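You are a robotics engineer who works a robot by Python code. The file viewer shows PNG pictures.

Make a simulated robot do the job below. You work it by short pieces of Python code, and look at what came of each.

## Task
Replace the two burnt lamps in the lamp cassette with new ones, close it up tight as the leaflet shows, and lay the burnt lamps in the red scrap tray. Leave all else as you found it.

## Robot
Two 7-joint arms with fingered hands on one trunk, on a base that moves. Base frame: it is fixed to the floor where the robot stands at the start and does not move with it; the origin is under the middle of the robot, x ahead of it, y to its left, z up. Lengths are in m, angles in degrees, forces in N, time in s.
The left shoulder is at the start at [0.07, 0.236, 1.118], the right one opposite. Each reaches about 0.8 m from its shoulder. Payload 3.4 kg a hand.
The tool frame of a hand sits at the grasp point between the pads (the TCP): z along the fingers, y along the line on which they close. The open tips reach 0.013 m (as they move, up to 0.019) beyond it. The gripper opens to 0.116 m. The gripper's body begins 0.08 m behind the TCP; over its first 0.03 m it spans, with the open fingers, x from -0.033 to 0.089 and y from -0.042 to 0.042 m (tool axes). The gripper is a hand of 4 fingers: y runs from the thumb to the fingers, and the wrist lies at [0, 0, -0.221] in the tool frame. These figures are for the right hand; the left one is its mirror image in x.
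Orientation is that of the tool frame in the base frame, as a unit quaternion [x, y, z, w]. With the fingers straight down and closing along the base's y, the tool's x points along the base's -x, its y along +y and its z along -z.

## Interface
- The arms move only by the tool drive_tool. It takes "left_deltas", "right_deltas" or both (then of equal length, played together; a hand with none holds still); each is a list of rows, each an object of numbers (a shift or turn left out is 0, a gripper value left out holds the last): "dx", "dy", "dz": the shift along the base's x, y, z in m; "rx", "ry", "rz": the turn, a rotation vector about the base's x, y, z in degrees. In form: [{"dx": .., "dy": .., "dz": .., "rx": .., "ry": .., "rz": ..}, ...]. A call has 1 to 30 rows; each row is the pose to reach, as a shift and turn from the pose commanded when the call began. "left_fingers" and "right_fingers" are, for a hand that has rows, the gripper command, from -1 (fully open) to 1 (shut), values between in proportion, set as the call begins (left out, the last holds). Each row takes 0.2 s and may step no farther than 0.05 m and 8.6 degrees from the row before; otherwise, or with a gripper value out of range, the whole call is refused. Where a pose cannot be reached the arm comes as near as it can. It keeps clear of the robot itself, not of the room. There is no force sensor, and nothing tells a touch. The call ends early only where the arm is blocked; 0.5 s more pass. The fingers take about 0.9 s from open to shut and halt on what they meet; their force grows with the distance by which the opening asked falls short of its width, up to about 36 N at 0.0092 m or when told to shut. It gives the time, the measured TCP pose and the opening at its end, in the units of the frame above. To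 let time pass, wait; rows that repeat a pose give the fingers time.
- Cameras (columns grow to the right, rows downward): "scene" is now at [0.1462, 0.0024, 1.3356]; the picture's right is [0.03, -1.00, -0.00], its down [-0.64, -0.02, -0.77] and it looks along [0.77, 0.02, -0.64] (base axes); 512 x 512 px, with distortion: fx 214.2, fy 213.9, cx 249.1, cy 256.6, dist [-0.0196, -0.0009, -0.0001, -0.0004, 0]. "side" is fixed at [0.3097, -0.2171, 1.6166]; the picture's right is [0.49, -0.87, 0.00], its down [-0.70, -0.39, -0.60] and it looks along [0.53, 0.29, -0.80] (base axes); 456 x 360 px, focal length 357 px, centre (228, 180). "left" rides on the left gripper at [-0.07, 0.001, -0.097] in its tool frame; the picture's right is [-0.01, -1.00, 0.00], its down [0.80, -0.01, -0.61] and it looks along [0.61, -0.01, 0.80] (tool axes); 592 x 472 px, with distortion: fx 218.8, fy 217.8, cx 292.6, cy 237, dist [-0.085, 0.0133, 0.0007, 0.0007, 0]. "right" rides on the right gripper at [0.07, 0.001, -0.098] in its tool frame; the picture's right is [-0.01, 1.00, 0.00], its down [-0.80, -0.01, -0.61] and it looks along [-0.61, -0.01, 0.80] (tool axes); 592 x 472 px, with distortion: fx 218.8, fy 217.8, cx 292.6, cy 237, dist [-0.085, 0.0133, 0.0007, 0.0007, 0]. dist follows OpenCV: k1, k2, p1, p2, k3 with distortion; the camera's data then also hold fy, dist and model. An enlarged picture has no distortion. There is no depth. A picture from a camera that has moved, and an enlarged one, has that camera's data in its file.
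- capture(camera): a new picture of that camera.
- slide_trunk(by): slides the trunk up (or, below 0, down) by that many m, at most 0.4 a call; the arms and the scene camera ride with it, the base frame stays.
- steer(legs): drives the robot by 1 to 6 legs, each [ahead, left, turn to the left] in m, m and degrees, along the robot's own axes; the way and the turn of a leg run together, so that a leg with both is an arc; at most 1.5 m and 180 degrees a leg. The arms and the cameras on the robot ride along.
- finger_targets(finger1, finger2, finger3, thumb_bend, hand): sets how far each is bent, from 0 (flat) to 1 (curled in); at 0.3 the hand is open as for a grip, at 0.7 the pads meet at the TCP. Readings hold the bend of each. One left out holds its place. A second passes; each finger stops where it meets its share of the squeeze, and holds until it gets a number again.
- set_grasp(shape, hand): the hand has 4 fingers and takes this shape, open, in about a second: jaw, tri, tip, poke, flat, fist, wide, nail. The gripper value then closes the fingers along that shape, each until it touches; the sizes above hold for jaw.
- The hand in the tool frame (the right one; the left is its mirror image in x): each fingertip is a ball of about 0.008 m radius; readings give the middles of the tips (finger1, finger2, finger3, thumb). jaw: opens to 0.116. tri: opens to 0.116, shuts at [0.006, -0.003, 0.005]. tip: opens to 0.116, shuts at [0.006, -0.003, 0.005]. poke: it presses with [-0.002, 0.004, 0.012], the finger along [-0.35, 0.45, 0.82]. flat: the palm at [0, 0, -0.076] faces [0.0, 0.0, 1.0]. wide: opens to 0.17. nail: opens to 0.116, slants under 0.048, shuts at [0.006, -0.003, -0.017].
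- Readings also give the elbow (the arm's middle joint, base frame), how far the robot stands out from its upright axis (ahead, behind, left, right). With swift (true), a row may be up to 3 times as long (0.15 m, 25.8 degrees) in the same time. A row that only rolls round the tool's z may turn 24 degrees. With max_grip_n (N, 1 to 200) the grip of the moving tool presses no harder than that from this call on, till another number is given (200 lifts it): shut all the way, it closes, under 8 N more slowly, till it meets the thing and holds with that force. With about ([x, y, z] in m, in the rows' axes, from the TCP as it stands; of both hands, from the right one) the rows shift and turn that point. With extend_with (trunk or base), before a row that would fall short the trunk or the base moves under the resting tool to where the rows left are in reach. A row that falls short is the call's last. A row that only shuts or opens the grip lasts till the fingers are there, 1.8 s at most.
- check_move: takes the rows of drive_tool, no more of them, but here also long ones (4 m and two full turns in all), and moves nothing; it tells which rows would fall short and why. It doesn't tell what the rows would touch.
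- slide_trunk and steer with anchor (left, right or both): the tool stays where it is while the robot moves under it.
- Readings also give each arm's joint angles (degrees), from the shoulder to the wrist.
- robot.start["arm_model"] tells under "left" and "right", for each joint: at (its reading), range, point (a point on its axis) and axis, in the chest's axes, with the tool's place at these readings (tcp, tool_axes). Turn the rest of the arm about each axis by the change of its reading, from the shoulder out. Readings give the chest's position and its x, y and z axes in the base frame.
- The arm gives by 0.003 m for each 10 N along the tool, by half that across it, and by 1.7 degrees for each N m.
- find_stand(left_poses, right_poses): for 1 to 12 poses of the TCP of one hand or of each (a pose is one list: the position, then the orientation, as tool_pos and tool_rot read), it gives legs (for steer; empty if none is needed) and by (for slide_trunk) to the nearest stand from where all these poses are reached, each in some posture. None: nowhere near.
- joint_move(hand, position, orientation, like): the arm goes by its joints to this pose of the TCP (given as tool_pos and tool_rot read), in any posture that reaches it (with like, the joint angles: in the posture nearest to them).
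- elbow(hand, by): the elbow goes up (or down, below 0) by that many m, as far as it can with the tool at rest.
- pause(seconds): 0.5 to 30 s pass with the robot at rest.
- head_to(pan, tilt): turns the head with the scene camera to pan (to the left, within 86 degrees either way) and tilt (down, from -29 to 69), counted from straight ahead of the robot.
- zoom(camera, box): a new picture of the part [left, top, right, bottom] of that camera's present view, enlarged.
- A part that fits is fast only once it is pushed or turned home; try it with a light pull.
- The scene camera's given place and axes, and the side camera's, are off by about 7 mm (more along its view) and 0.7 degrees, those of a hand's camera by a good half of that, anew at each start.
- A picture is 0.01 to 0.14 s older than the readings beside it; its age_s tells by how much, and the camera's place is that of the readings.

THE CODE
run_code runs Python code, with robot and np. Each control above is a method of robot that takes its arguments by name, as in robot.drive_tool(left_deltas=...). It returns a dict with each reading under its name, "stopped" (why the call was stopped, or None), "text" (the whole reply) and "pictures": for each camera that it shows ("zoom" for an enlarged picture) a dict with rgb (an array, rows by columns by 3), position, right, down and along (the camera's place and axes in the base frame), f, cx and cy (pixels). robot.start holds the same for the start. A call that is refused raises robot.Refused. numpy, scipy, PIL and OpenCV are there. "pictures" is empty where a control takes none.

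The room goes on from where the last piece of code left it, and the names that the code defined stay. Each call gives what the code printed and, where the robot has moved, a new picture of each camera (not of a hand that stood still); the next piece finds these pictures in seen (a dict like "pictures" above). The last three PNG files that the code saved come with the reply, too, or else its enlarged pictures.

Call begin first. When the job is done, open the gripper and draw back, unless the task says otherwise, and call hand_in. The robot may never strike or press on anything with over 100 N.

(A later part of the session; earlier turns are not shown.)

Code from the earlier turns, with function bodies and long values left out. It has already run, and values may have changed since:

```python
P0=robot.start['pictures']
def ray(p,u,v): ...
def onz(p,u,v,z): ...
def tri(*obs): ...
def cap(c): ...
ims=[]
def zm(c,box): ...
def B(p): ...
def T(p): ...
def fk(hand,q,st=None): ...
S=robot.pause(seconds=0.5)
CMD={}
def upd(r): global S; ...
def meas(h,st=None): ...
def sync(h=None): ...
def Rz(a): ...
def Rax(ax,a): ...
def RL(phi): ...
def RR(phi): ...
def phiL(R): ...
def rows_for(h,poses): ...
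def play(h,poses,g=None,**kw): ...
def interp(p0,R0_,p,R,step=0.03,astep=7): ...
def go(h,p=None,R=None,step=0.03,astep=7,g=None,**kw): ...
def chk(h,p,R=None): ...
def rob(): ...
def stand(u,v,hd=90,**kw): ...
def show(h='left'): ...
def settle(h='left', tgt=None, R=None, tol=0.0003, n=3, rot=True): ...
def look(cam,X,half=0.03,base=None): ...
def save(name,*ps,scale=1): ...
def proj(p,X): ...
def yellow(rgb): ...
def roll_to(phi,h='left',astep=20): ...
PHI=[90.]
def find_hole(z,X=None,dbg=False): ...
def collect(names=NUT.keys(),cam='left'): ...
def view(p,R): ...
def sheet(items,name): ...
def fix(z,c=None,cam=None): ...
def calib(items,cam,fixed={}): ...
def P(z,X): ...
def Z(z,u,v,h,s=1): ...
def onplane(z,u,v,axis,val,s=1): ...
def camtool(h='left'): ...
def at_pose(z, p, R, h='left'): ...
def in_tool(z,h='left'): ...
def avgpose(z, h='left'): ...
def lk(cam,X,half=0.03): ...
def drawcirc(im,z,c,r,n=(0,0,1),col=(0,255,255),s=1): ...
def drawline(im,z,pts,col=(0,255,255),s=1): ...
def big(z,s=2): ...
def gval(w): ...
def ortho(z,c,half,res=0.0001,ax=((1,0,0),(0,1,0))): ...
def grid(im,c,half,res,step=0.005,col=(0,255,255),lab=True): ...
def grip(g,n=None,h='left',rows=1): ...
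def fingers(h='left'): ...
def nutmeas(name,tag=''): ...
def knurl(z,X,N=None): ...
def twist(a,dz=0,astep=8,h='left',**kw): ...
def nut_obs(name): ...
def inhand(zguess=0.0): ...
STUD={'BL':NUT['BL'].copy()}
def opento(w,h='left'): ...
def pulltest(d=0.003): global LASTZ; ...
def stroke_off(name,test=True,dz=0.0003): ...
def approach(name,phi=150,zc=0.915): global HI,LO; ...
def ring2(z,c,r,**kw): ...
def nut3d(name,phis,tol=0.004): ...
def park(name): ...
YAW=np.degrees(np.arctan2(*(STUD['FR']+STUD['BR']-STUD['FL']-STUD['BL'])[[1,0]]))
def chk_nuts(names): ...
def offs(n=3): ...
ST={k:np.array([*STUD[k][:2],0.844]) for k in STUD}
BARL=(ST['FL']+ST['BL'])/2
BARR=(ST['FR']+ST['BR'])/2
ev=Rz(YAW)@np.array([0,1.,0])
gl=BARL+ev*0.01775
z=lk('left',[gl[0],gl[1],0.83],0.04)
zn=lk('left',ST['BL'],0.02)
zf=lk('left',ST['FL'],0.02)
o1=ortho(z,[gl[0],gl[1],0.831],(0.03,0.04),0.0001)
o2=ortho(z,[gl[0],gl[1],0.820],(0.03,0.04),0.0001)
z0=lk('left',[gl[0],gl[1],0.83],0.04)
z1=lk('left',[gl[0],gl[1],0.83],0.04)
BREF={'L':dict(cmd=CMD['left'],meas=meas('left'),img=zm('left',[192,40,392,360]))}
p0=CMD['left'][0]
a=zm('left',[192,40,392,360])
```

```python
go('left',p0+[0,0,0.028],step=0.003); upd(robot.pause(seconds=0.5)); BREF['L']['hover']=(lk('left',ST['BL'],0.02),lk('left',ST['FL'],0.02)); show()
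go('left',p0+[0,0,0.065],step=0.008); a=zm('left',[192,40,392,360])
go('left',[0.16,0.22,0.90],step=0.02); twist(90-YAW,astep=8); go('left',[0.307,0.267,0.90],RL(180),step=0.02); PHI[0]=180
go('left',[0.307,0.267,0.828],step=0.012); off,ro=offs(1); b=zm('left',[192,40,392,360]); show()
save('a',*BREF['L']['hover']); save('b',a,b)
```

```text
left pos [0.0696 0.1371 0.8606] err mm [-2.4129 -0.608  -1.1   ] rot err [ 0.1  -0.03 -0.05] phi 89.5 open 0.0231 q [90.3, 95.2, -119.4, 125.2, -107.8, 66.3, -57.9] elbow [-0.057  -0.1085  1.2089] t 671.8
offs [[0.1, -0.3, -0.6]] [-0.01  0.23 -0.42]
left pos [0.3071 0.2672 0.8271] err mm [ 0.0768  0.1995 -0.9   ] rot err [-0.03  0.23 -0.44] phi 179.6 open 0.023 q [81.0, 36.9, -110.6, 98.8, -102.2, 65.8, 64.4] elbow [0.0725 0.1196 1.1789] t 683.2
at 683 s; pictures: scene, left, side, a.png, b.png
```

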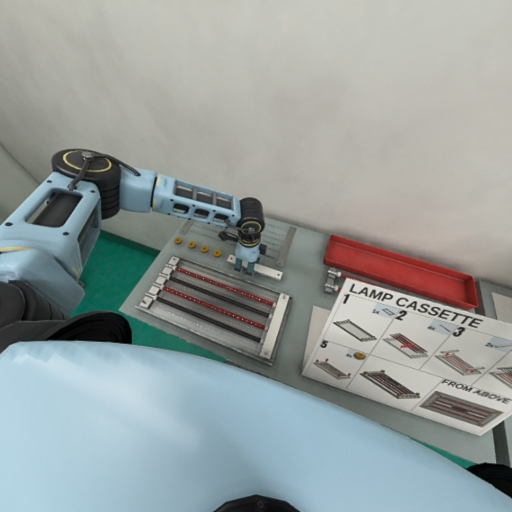

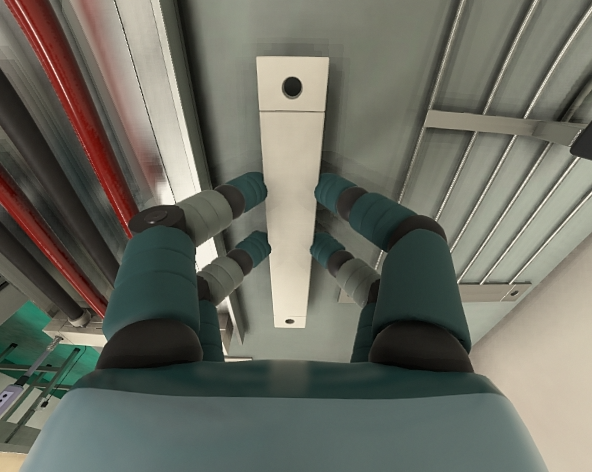

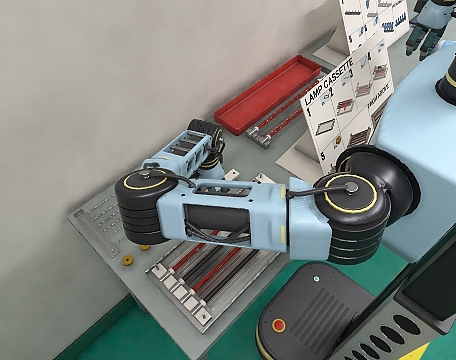

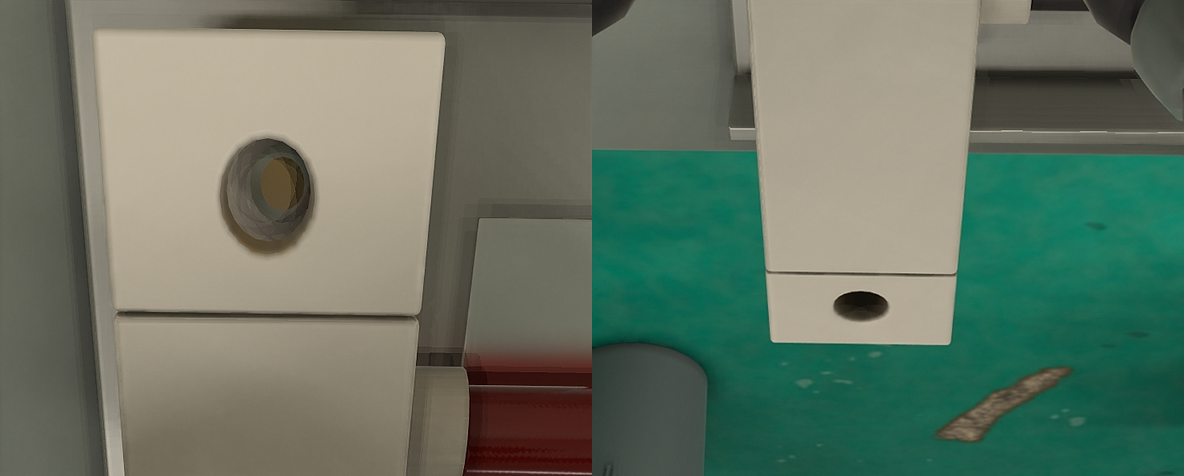

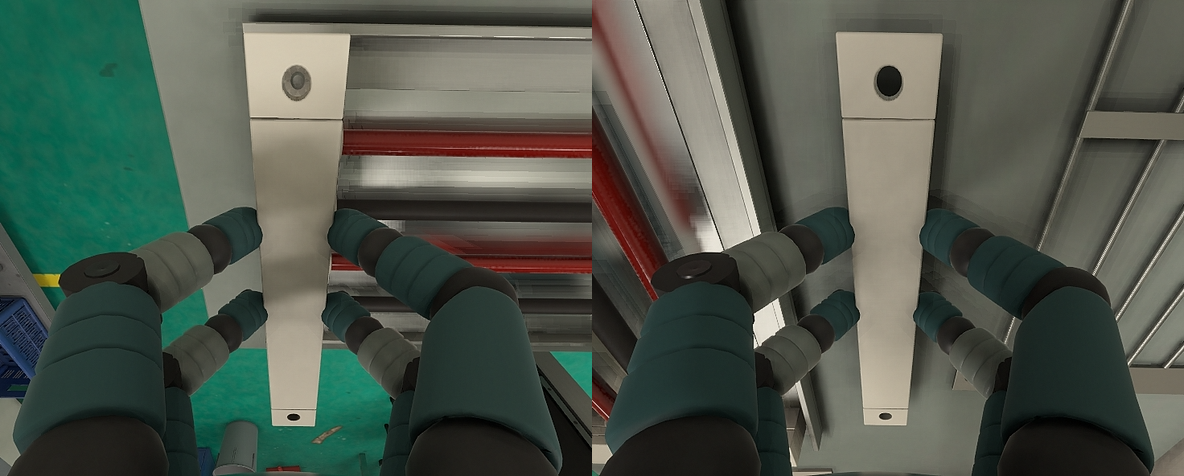

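```python
go('left',[0.307,0.267,0.8140],step=0.003); upd(robot.pause(seconds=0.5)); show(); a=zm('left',[192,40,392,360])
BREF['L']['park_cmd']=CMD['left']; BREF['L']['park_meas']=meas('left')
opento(0.042); upd(robot.pause(seconds=0.5)); show(); b=zm('left',[192,40,392,360]); BREF['L']['park_img']=b
go('left',CMD['left'][0]+[0,0,0.07],step=0.012)
gr=BARR+ev*0.01775
twist(90+YAW-PHI[0],astep=15); go('left',[gr[0],gr[1],0.885],step=0.025); go('left',[gr[0],gr[1],0.862],step=0.012); off,ro=offs(2); show()
z=lk('left',[gr[0],gr[1],0.83],0.04); zn=lk('left',ST['BR'],0.02); zf=lk('left',ST['FR'],0.02)
o1=ortho(z,[gr[0],gr[1],0.831],(0.03,0.04),0.0001); o2=ortho(z,[gr[0],gr[1],0.820],(0.03,0.04),0.0001)
save('a',a,b); save('b',grid(o1,[gr[0],gr[1]],(0.03,0.04),0.0001),grid(o2,[gr[0],gr[1]],(0.03,0.04),0.0001)); save('c',zn,zf); print(gr)
```

```text
left pos [0.3078 0.2678 0.8127] err mm [ 0.8394  0.8229 -1.3   ] rot err [ 0.1   0.13 -0.33] phi 179.7 open 0.023 q [79.4, 36.0, -110.9, 96.8, -103.0, 64.4, 64.0] elbow [0.0771 0.1248 1.1701] t 684.9
fingers not at 0.042
open 0.0367 bend [0.57, 0.57, 0.58, 0.57] tips [[-19.2, 26.0, 5.0], [19.0, 25.1, 4.5], [19.0, -25.8, 5.0], [-19.1, -26.2, 5.1]]
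left pos [0.3092 0.2686 0.8134] err mm [ 2.1807  1.6045 -0.6   ] rot err [ 0.1   0.13 -0.33] phi 179.7 open 0.0367 q [79.4, 35.8, -110.9, 96.5, -102.9, 64.5, 63.9] elbow [0.0737 0.1228 1.1727] t 690.3
offs [[-0.3, 0.8, -2.9], [-0.9, 0.8, -2.1]] [-0.1   0.17  0.15]
left pos [0.4403 0.1359 0.8594] err mm [-1.4565  0.5278 -2.6   ] rot err [-0.11  0.23  0.14] phi 89.8 open 0.0403 q [82.8, 18.0, -111.7, 115.2, -107.0, 71.8, 10.0] elbow [0.1544 0.1609 1.1862] t 700.7
[0.4418 0.1354 0.844 ]
at 701 s; pictures: scene, left, side, a.png, b.png, c.png
```

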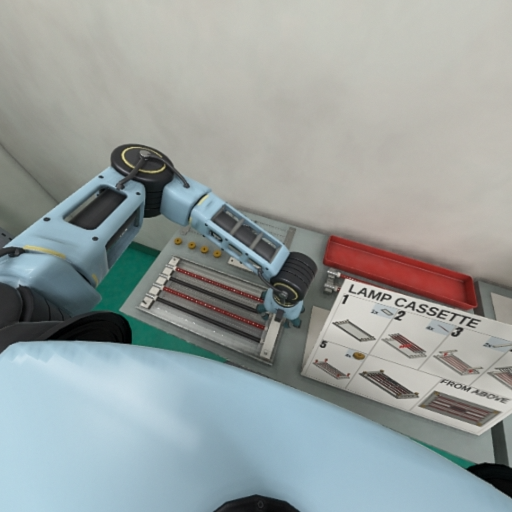

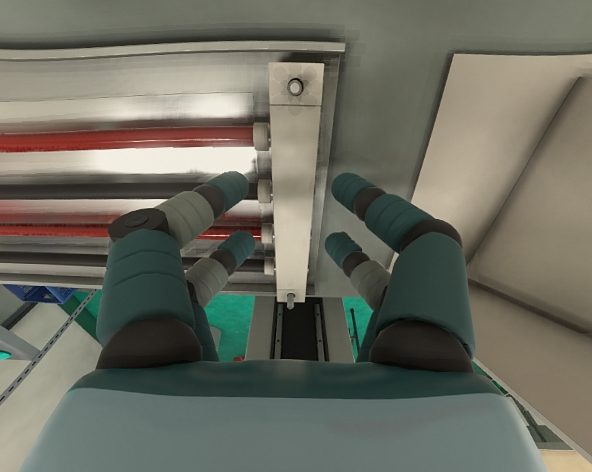

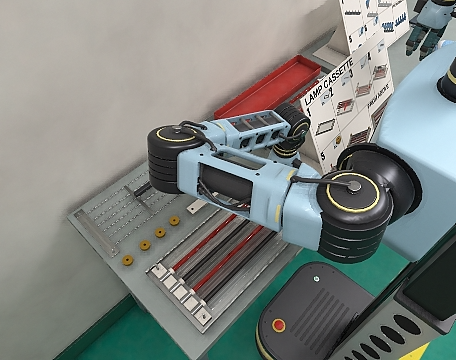

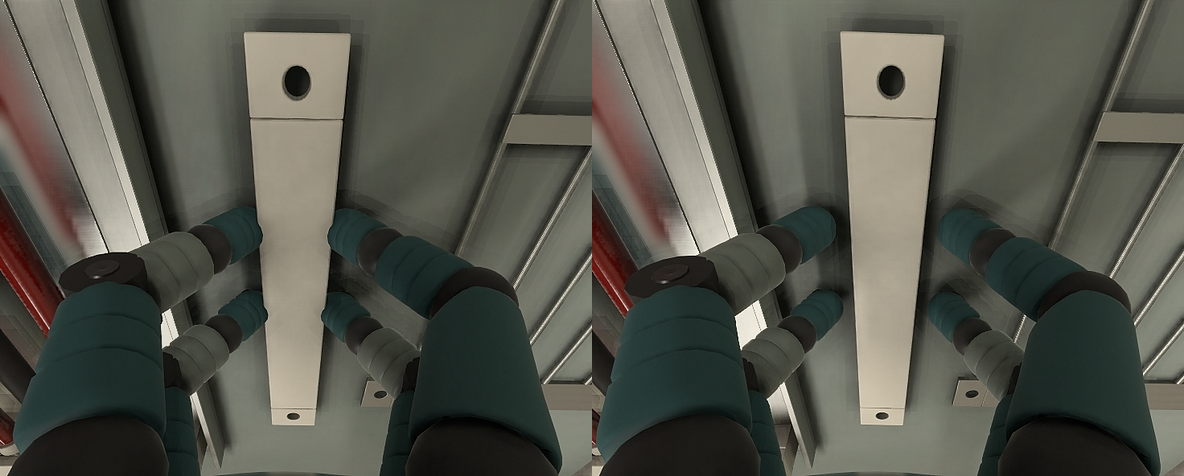

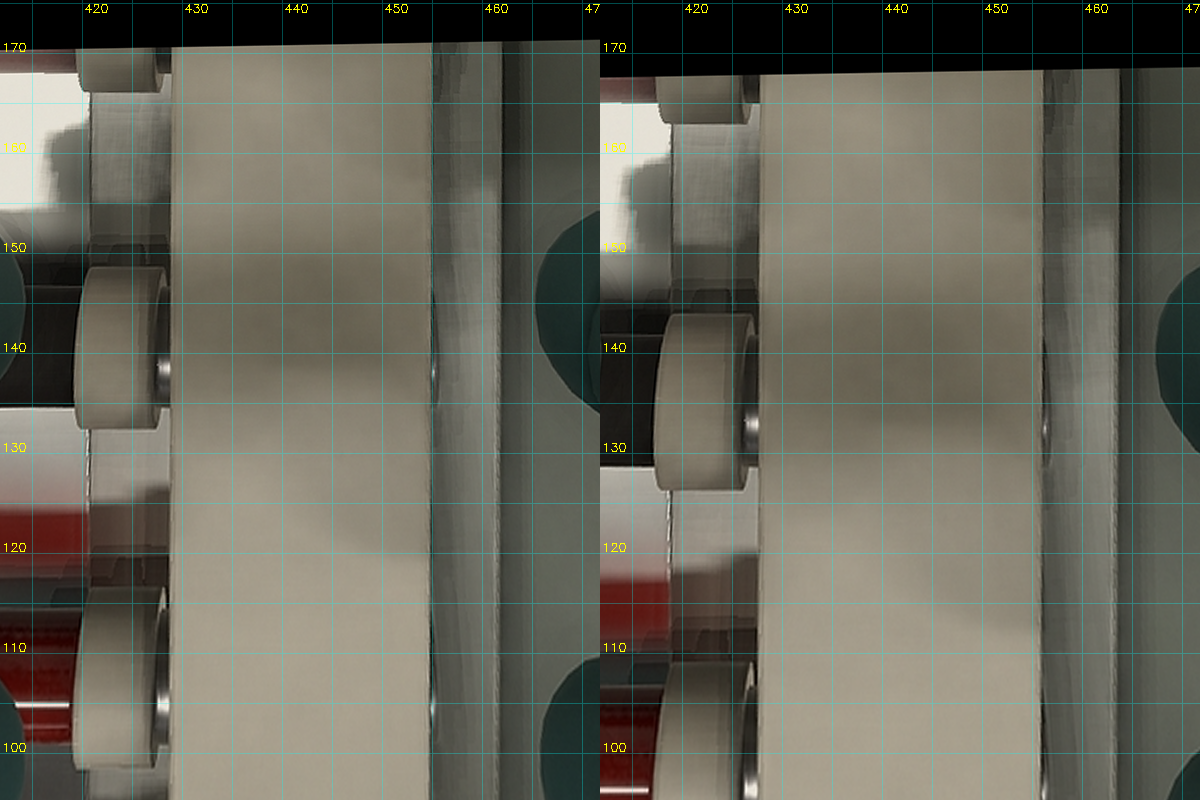

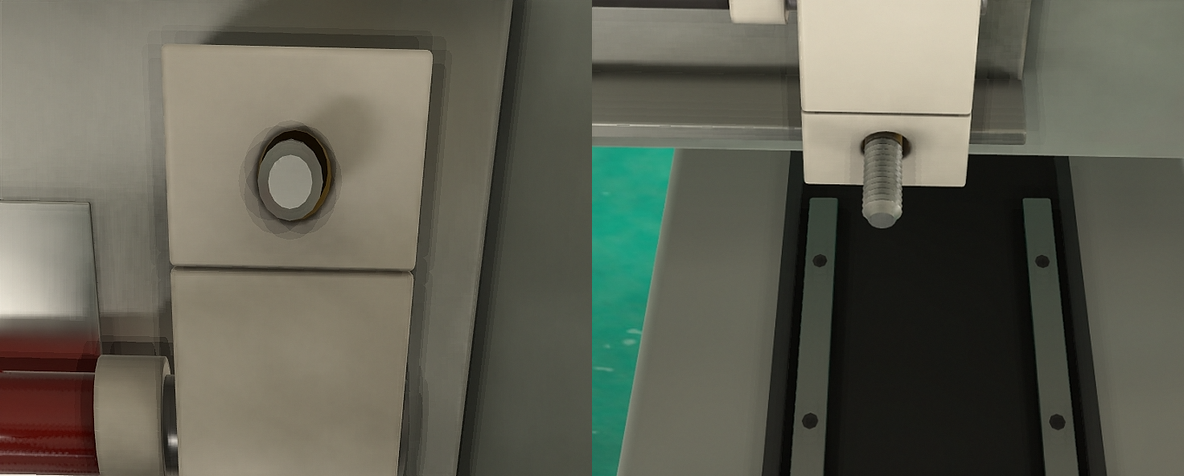

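```python
go('left',np.array([gr[0]+0.0008,gr[1]-0.0006,0.838]),step=0.006); upd(robot.pause(seconds=0.5)); c=cap('left'); c['st']=S; o2=avgpose(c)[0]-CMD['left'][0]; print(o2)
go('left',np.array([gr[0]+0.0008,gr[1]-0.0006,0.8327-(o2[2]+off[2])/2]),step=0.003); upd(robot.pause(seconds=0.5)); show()
grip(1,15,rows=3); upd(robot.pause(seconds=0.7)); fingers(); show()
BREF['R']=dict(cmd=CMD['left'],meas=meas('left'),img=zm('left',[192,40,392,360]))
p0=CMD['left'][0]
go('left',p0+[0,0,0.010],step=0.002); upd(robot.pause(seconds=0.5)); fingers(); show(); a=zm('left',[192,40,392,360])
save('a',BREF['R']['img'],a)
```

```text
[-0.0014  0.0017 -0.0013]
left pos [0.4415 0.1348 0.8336] err mm [-1.1155 -0.0115 -1.0065] rot err [-0.11  0.23  0.14] phi 89.8 open 0.0403 q [80.0, 16.8, -113.9, 112.2, -110.1, 69.7, 9.9] elbow [0.1595 0.1566 1.17  ] t 704.0
open 0.0197 bend [0.62, 0.62, 0.64, 0.64] tips [[-18.7, 19.0, 5.3], [19.4, 18.9, 5.2], [18.6, -17.3, 3.9], [-19.4, -16.8, 4.9]]
left pos [0.4417 0.1347 0.8334] err mm [-0.8962 -0.0551 -1.2065] rot err [-0.11  0.23  0.14] phi 89.8 open 0.0197 q [79.9, 16.7, -113.9, 112.2, -110.1, 69.7, 9.8] elbow [0.1595 0.1566 1.17  ] t 706.3
open 0.0196 bend [0.62, 0.62, 0.64, 0.64] tips [[-18.7, 19.0, 5.3], [19.4, 18.9, 5.2], [18.6, -17.3, 3.9], [-19.4, -16.8, 4.9]]
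left pos [0.4421 0.1355 0.8426] err mm [-0.4758  0.6819 -2.0065] rot err [-0.11  0.23  0.14] phi 89.8 open 0.0196 q [80.8, 17.0, -113.0, 113.2, -109.1, 70.5, 10.0] elbow [0.1587 0.1574 1.1779] t 708.2
at 708 s; pictures: scene, left, side, a.png
```

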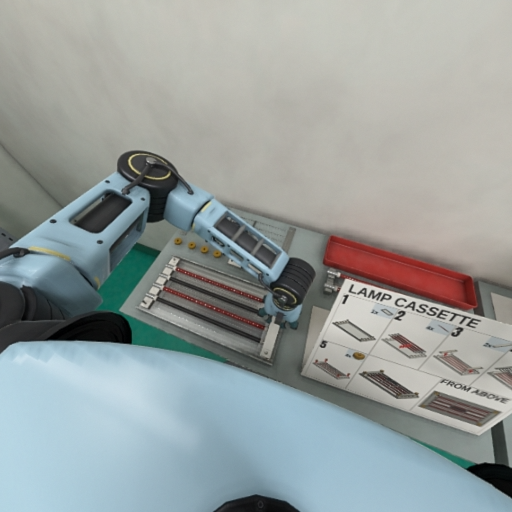

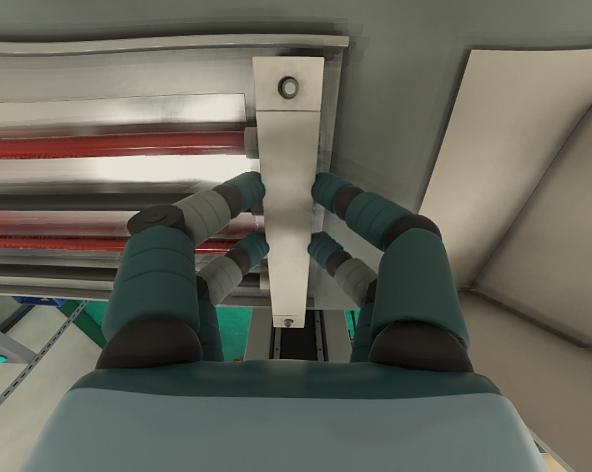

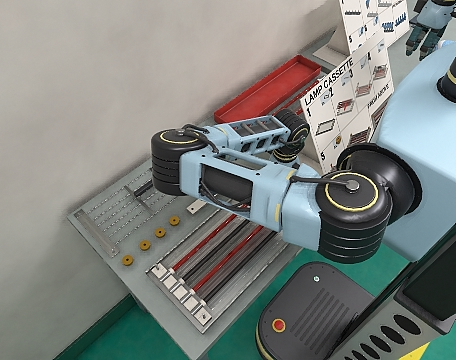

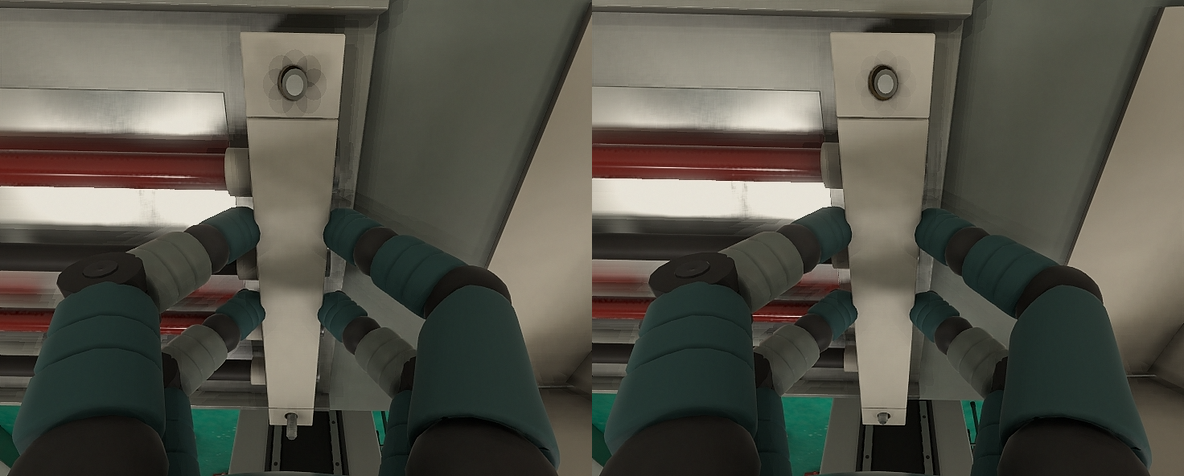

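```python
go('left',p0+[0,0,0.028],step=0.003); upd(robot.pause(seconds=0.5)); BREF['R']['hover']=(lk('left',ST['BR'],0.02),lk('left',ST['FR'],0.02))
go('left',p0+[0,0,0.05],step=0.008)
go('left',[0.44,0.30,0.885],step=0.02); go('left',[0.468,0.348,0.885],step=0.02)
go('left',[0.468,0.348,0.828],step=0.012); off,ro=offs(2); show(); a=zm('left',[192,40,392,360])
go('left',[0.468,0.348,0.8138-off[2]],step=0.003); upd(robot.pause(seconds=0.5)); show(); b=zm('left',[192,40,392,360])
BREF['R']['park_cmd']=CMD['left']; BREF['R']['park_meas']=meas('left')
save('a',a,b)
```

```text
offs [[0.3, -0.3, -0.6], [-0.5, 1.0, -2.6]] [-0.07  0.22  0.13]
left pos [0.4663 0.3489 0.8248] err mm [-1.7397  0.8994 -3.2   ] rot err [-0.11  0.23  0.14] phi 89.8 open 0.0192 q [75.1, -2.3, -104.1, 50.6, -93.4, 70.4, -35.9] elbow [0.2514 0.1558 1.1519] t 718.6
left pos [0.4681 0.3483 0.8146] err mm [ 0.0939  0.2606 -0.8047] rot err [-0.02  0.16  0.14] phi 89.8 open 0.0192 q [73.7, -3.3, -104.5, 48.2, -93.7, 69.3, -37.0] elbow [0.2586 0.1534 1.1438] t 720.4
at 720 s; pictures: scene, left, side, a.png
```

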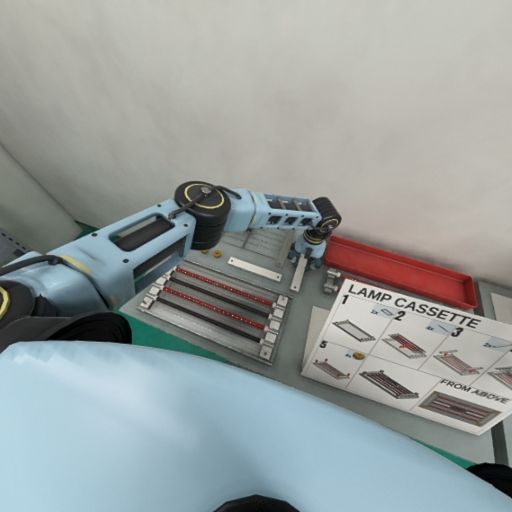

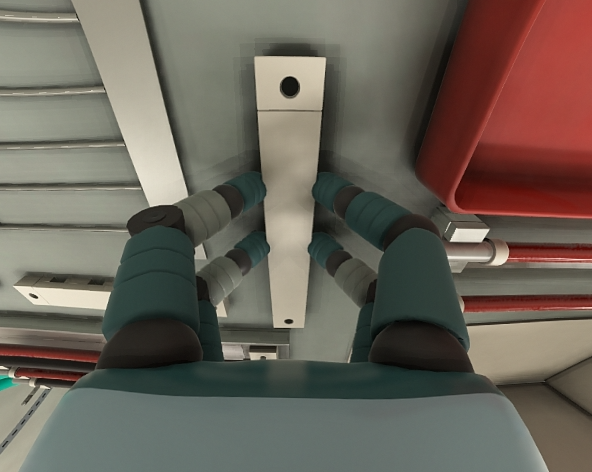

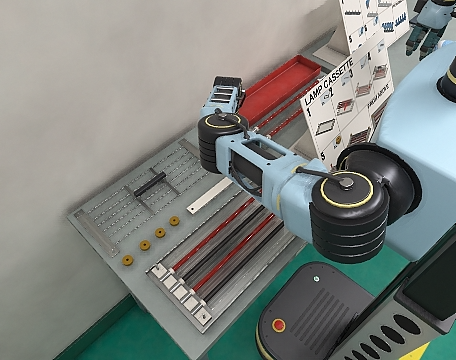

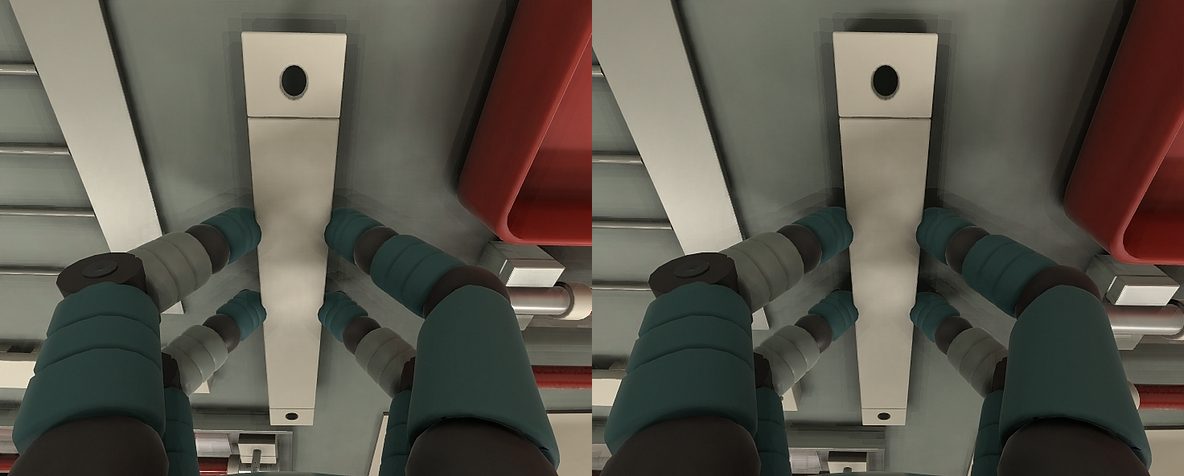

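```python
go('left',CMD['left'][0]-[0,0,0.0005]); opento(0.040); upd(robot.pause(seconds=0.5)); BREF['R']['park_img']=zm('left',[192,40,392,360]); BREF['R']['park_cmd']=CMD['left']
go('left',CMD['left'][0]+[0,0,0.09],step=0.012)
go('left',[0.44,0.33,0.94]); twist(180-PHI[0],astep=15); opento(0.08); go('left',[0.46,0.34,0.92],RL(180)); upd(robot.pause(seconds=0.5)); show()
za=lk('left',[0.66,0.36,0.82],0.10); zb=lk('left',[0.56,0.32,0.82],0.04)
save('a',za,scale=2); save('b',zb,scale=2); save('c',lk('scene',[0.256,0.12,0.82],0.2),scale=2)
```

```text
left pos [0.4572 0.3397 0.9172] err mm [-2.8276 -0.3256 -2.8   ] rot err [-0.02  0.11 -0.1 ] phi 179.9 open 0.0799 q [86.8, 6.4, -101.6, 68.5, -88.6, 77.6, 61.1] elbow [0.2135 0.167  1.2052] t 730.5
at 731 s; pictures: scene, left, side, a.png, b.png, c.png
```

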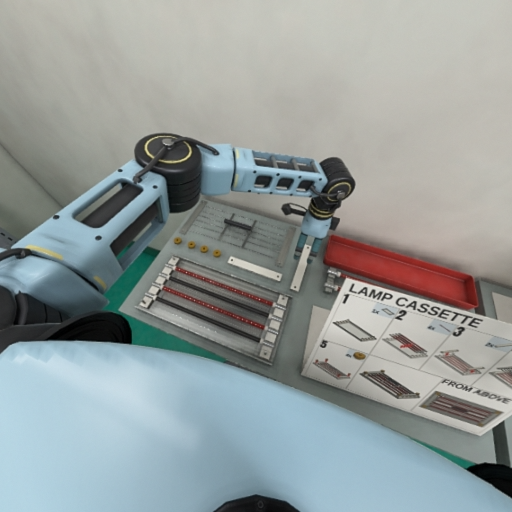

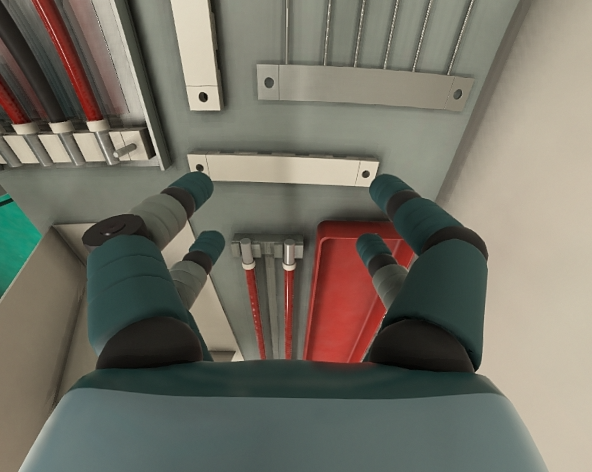

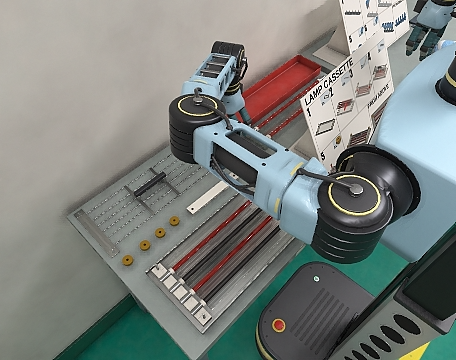

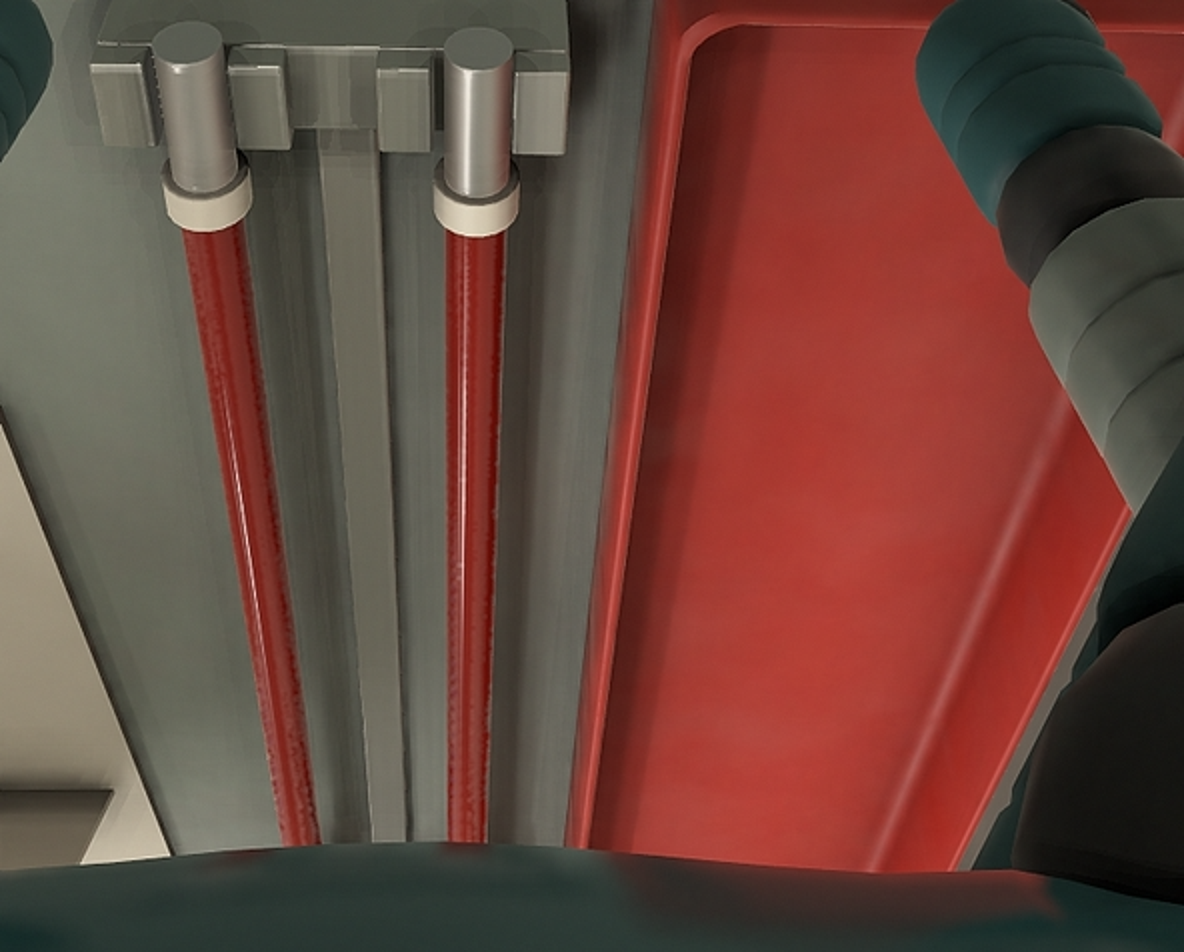

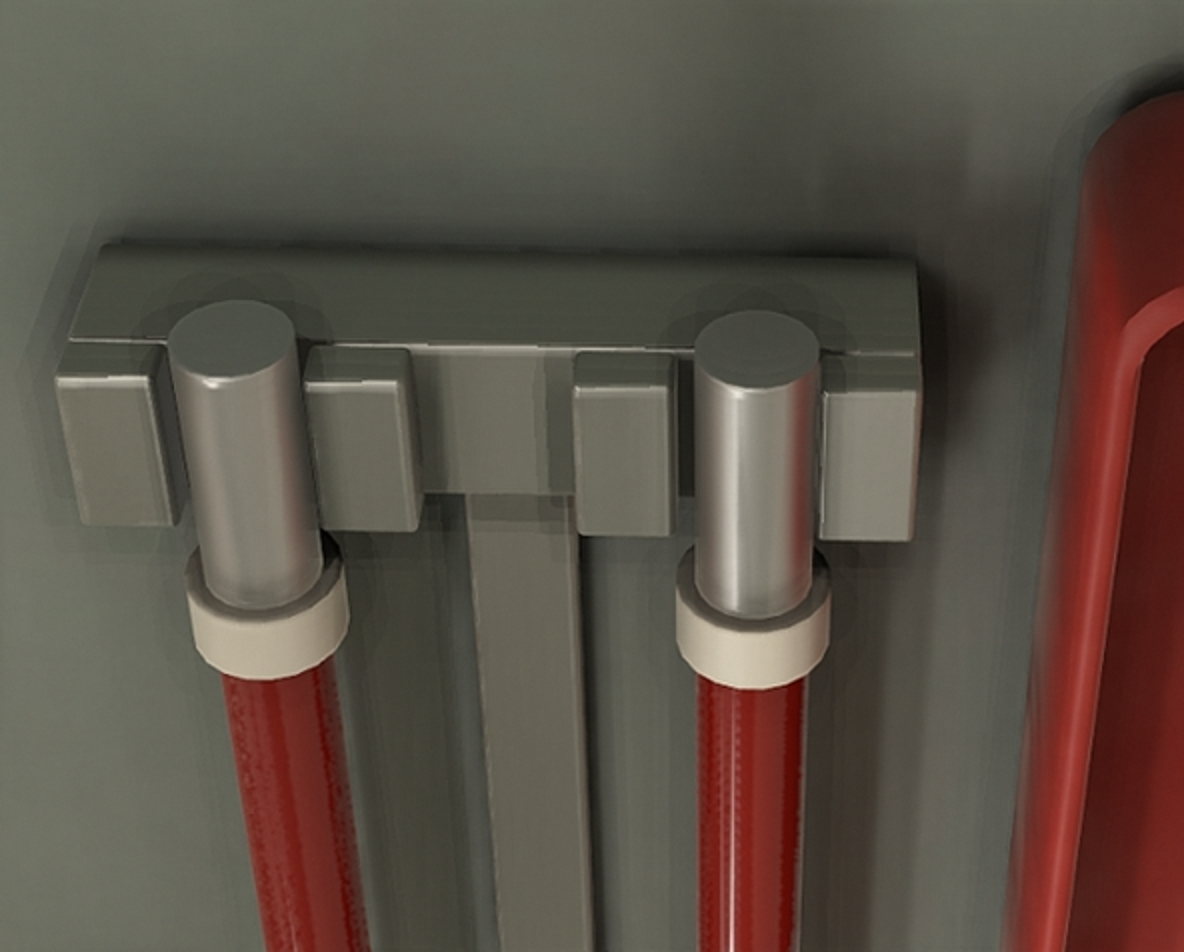

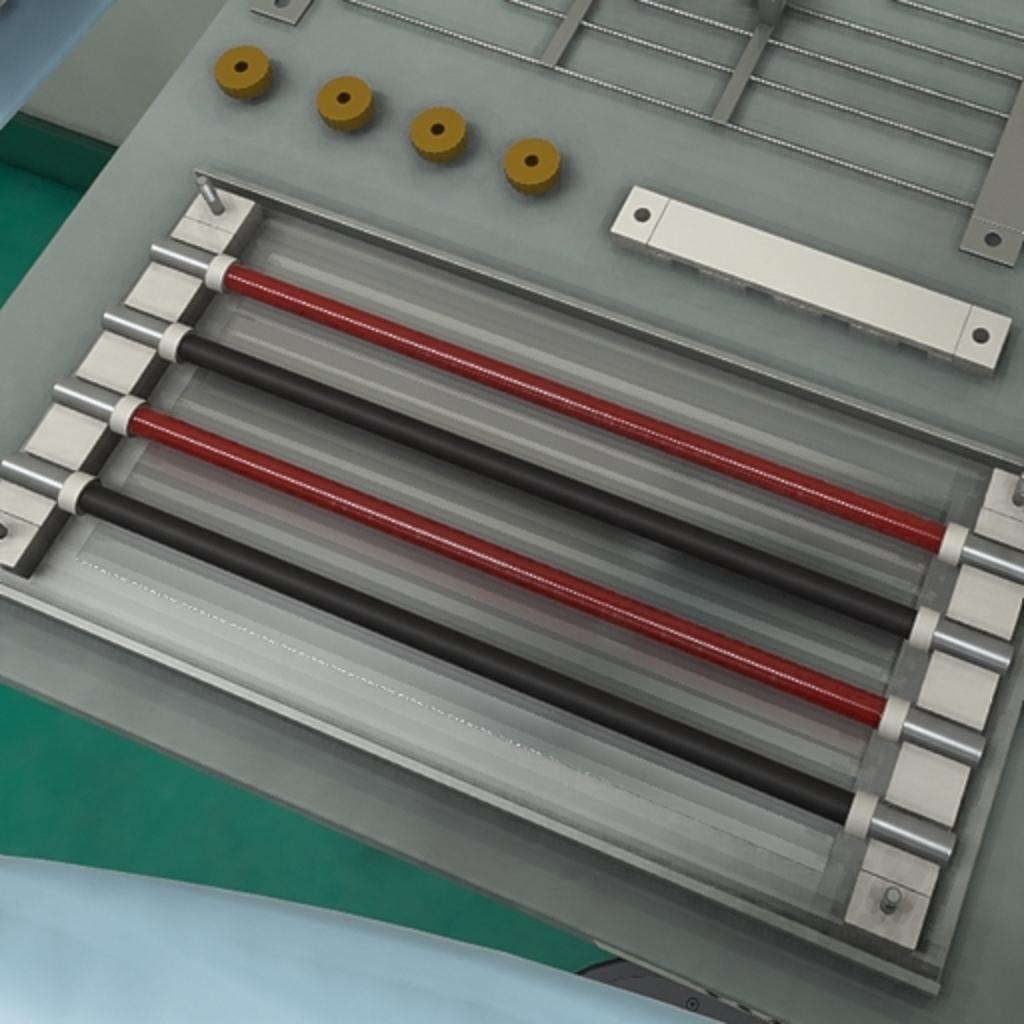

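```python
f0=Z(zb,500,252,0.800,2); print('holder foot',f0,'block top',onplane(zb,500,345,0,f0[0],2))
zt_=onplane(zb,500,345,0,f0[0],2)[2]+0.006
print('axis z',zt_); 
for nm,(x,y) in dict(s1end=(232,338),s2end=(757,349)).items(): print(nm,Z(zb,x,y,zt_,2))
print('widths',Z(zb,168,338,zt_,2),Z(zb,295,338,zt_,2))
for nm,(x,y) in dict(s1a=(215,240),s1b=(299,840),s2a=(476,245),s2b=(468,840)).items(): print(nm,Z(za,x,y,zt_,2))
sc=fix(dict(cap('scene'),cam='scene'))
zt1=lk('scene',[0.78,0.42,0.82],0.26); zs=lk('side',[0.78,0.38,0.82],0.2)
opento(0.018); upd(robot.pause(seconds=0.5)); fingers(); fz=cap('left'); fzt=in_tool(fz)
o=ortho(fzt,[-0.019,0,-0.03],(0.08,0.05),0.00015,ax=((0,1,0),(0,0,-1)))
save('a',grid(o,[0,0.03],(0.08,0.05),0.00015)); save('b',zt1,scale=2); save('c',zs,scale=2)
```

```text
holder foot [0.5528 0.3105 0.8   ] block top [0.5528 0.312  0.8152]
axis z 0.8212325478015182
s1end [0.5477 0.2873 0.8212]
s2end [0.5478 0.3374 0.8212]
widths [0.5478 0.2812 0.8212] [0.5475 0.2933 0.8212]
s1a [0.5966 0.2869 0.8212]
s1b [0.8595 0.2851 0.8212]
s2a [0.5967 0.3373 0.8212]
s2b [0.8575 0.3366 0.8212]
open 0.0175 bend [0.64, 0.64, 0.64, 0.64] tips [[-19.6, 16.3, 3.4], [19.5, 16.2, 5.4], [18.9, -16.8, 3.5], [-19.1, -17.7, 5.7]]
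at 733 s; pictures: scene, left, side, a.png, b.png, c.png
```

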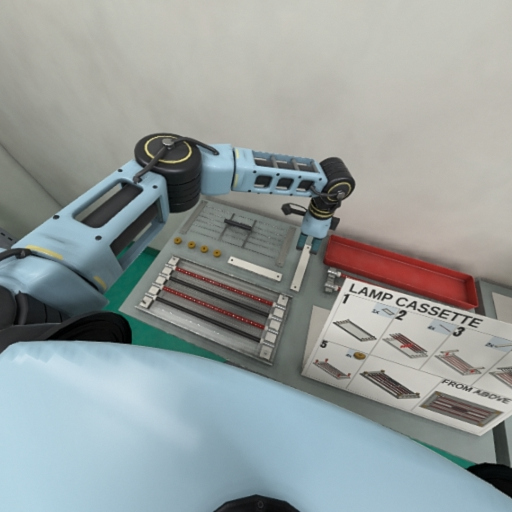

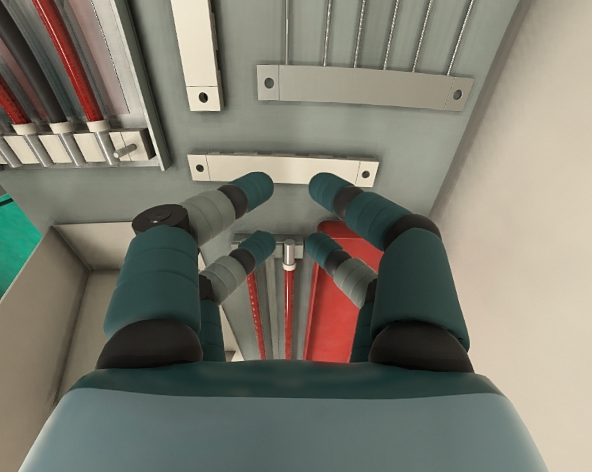

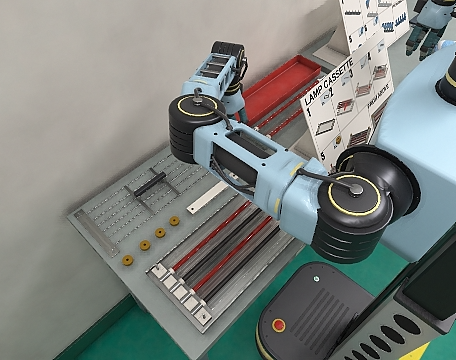

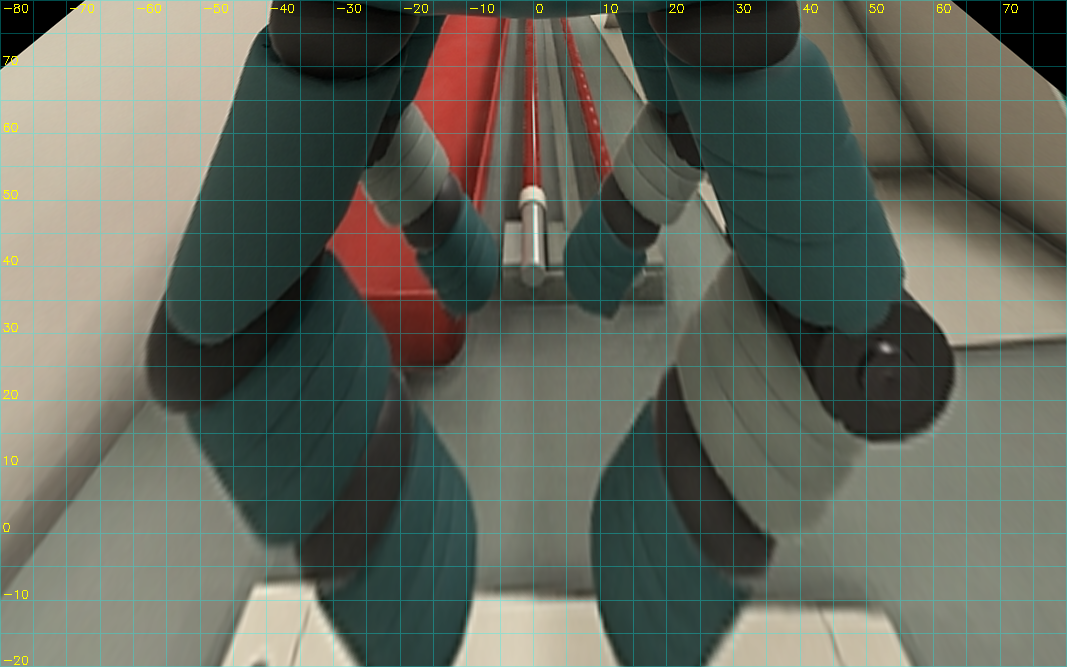

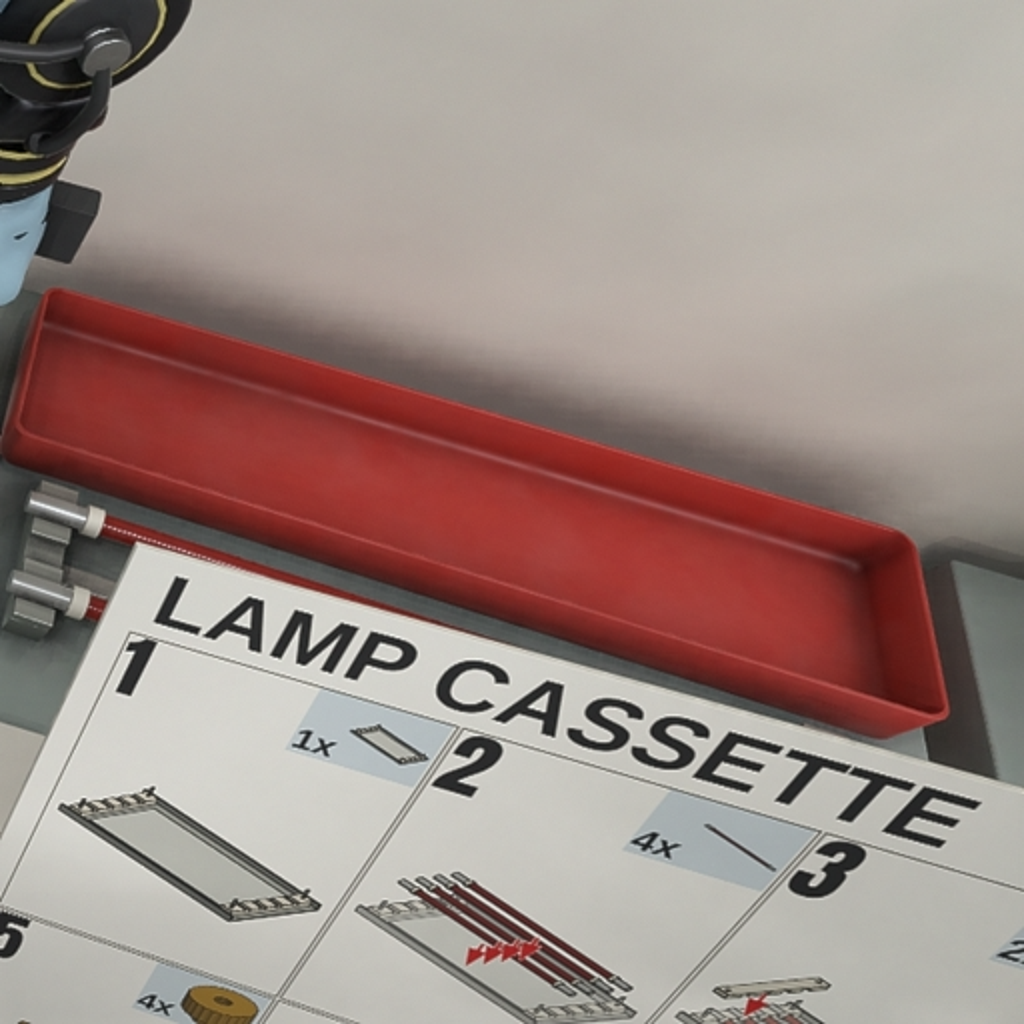

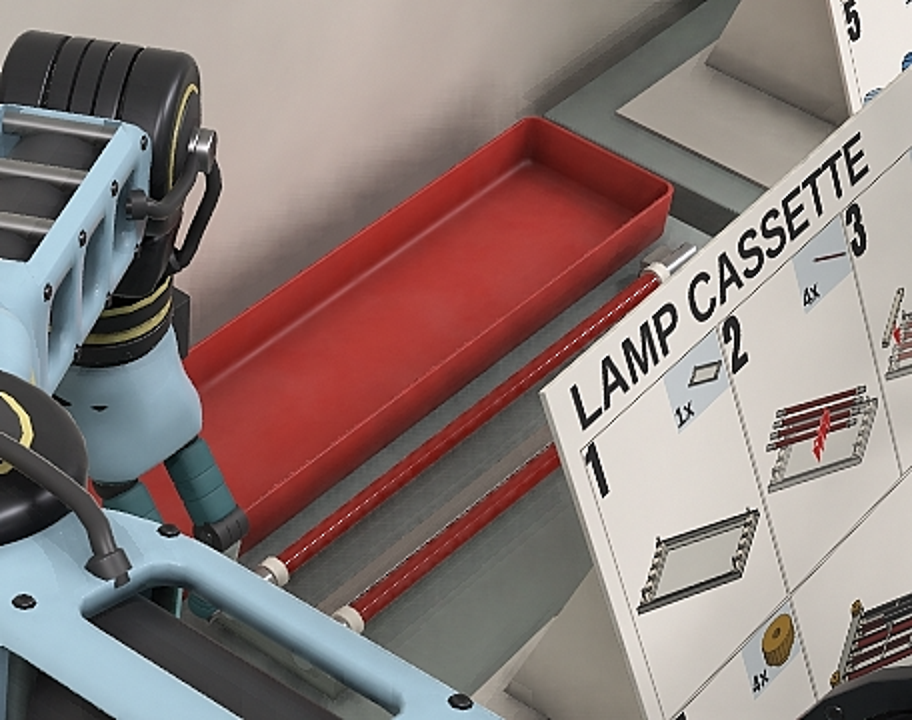

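```python
for nm,(p1,p2) in dict(trayBR=((908,532),(531,117)),trayFR=((947,716),(671,186)),floorBR=((860,565),(528,160)),leafTL=((135,543),(541,392))).items():
    X,e=tri((zt1,p1[0]/2,p1[1]/2),(zs,p2[0]/2,p2[1]/2)); print(nm,T(X),e)
for zr in (0.826,0.830,0.834):
    print(zr,'scene FL',Z(zt1,19,430,zr,2),'BL',Z(zt1,48,290,zr,2),'front mid',Z(zt1,480,578,zr,2),'hand: rim outer',Z(za,680,50,zr,2),Z(za,580,840,zr,2),'inner',Z(za,692,60,zr,2),Z(za,589,840,zr,2),'left inner',Z(za,800,27,zr,2))
print('leaf top',Z(zt1,1024,786,1.063,2),Z(zt1,135,543,1.063,2))
print('stand base back edge',Z(za,2,410,0.803,2),Z(za,174,855,0.803,2),'wedge',Z(za,112,790,0.803,2),Z(za,80,862,0.803,2))
print('s2 right collar',Z(zs,655,272,0.8212,2),'end',Z(zs,690,249,0.8212,2))
fzp=at_pose(fz,*meas('left'))
print('support wedge in hand cam',[Z(fzp,x,y,0.803) for x,y in [(88,271),(51,226),(185,221)]])
sc1=ims[2]; print('legs',[T(onz(P0['scene'],x,y,0)) for x,y in [(252,420),(300,285)]])
rc=cap('right'); save('a',rc,scale=2)
```

```text
trayBR [0.9635 0.465  0.8422] [0.0007 0.0007]
trayFR [0.9659 0.3644 0.8407] [0.0013 0.0013]
floorBR [0.9663 0.4631 0.811 ] [0.0016 0.0016]
leafTL [0.5336 0.1768 1.0625] [0.0001 0.0001]
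0.826 scene FL [0.5338 0.3755 0.826 ] BL [0.5324 0.4785 0.826 ] front mid [0.7696 0.3708 0.826 ] hand: rim outer [0.5435 0.3713 0.826 ] [0.8447 0.3699 0.826 ] inner [0.5456 0.3736 0.826 ] [0.8446 0.3725 0.826 ] left inner [0.5382 0.3907 0.826 ]
0.83 scene FL [0.5331 0.3726 0.83  ] BL [0.5317 0.4749 0.83  ] front mid [0.7673 0.368  0.83  ] hand: rim outer [0.5403 0.3707 0.83  ] [0.8351 0.3692 0.83  ] inner [0.5424 0.3729 0.83  ] [0.835  0.3718 0.83  ] left inner [0.535  0.3897 0.83  ]
0.834 scene FL [0.5324 0.3697 0.834 ] BL [0.531  0.4713 0.834 ] front mid [0.765  0.3651 0.834 ] hand: rim outer [0.5371 0.37   0.834 ] [0.8255 0.3686 0.834 ] inner [0.5391 0.3721 0.834 ] [0.8254 0.3711 0.834 ] left inner [0.5319 0.3886 0.834 ]
leaf top [0.7748 0.1883 1.063 ] [0.5334 0.1764 1.063 ]
stand base back edge [0.6752 0.2254 0.803 ] [0.9169 0.2366 0.803 ] wedge [0.8697 0.2226 0.803 ] [0.9237 0.2037 0.803 ]
s2 right collar [0.9185 0.3383 0.8212] end [0.9501 0.336  0.8212]
support wedge in hand cam [array([0.627, 0.028, 0.803]), array([0.5425, 0.0232, 0.803 ]), array([0.5327, 0.2134, 0.803 ])]
legs [array([0.0267, 0.084 , 0.    ]), array([ 1.0469, -0.0419,  0.    ])]
at 733 s; pictures: a.png
```

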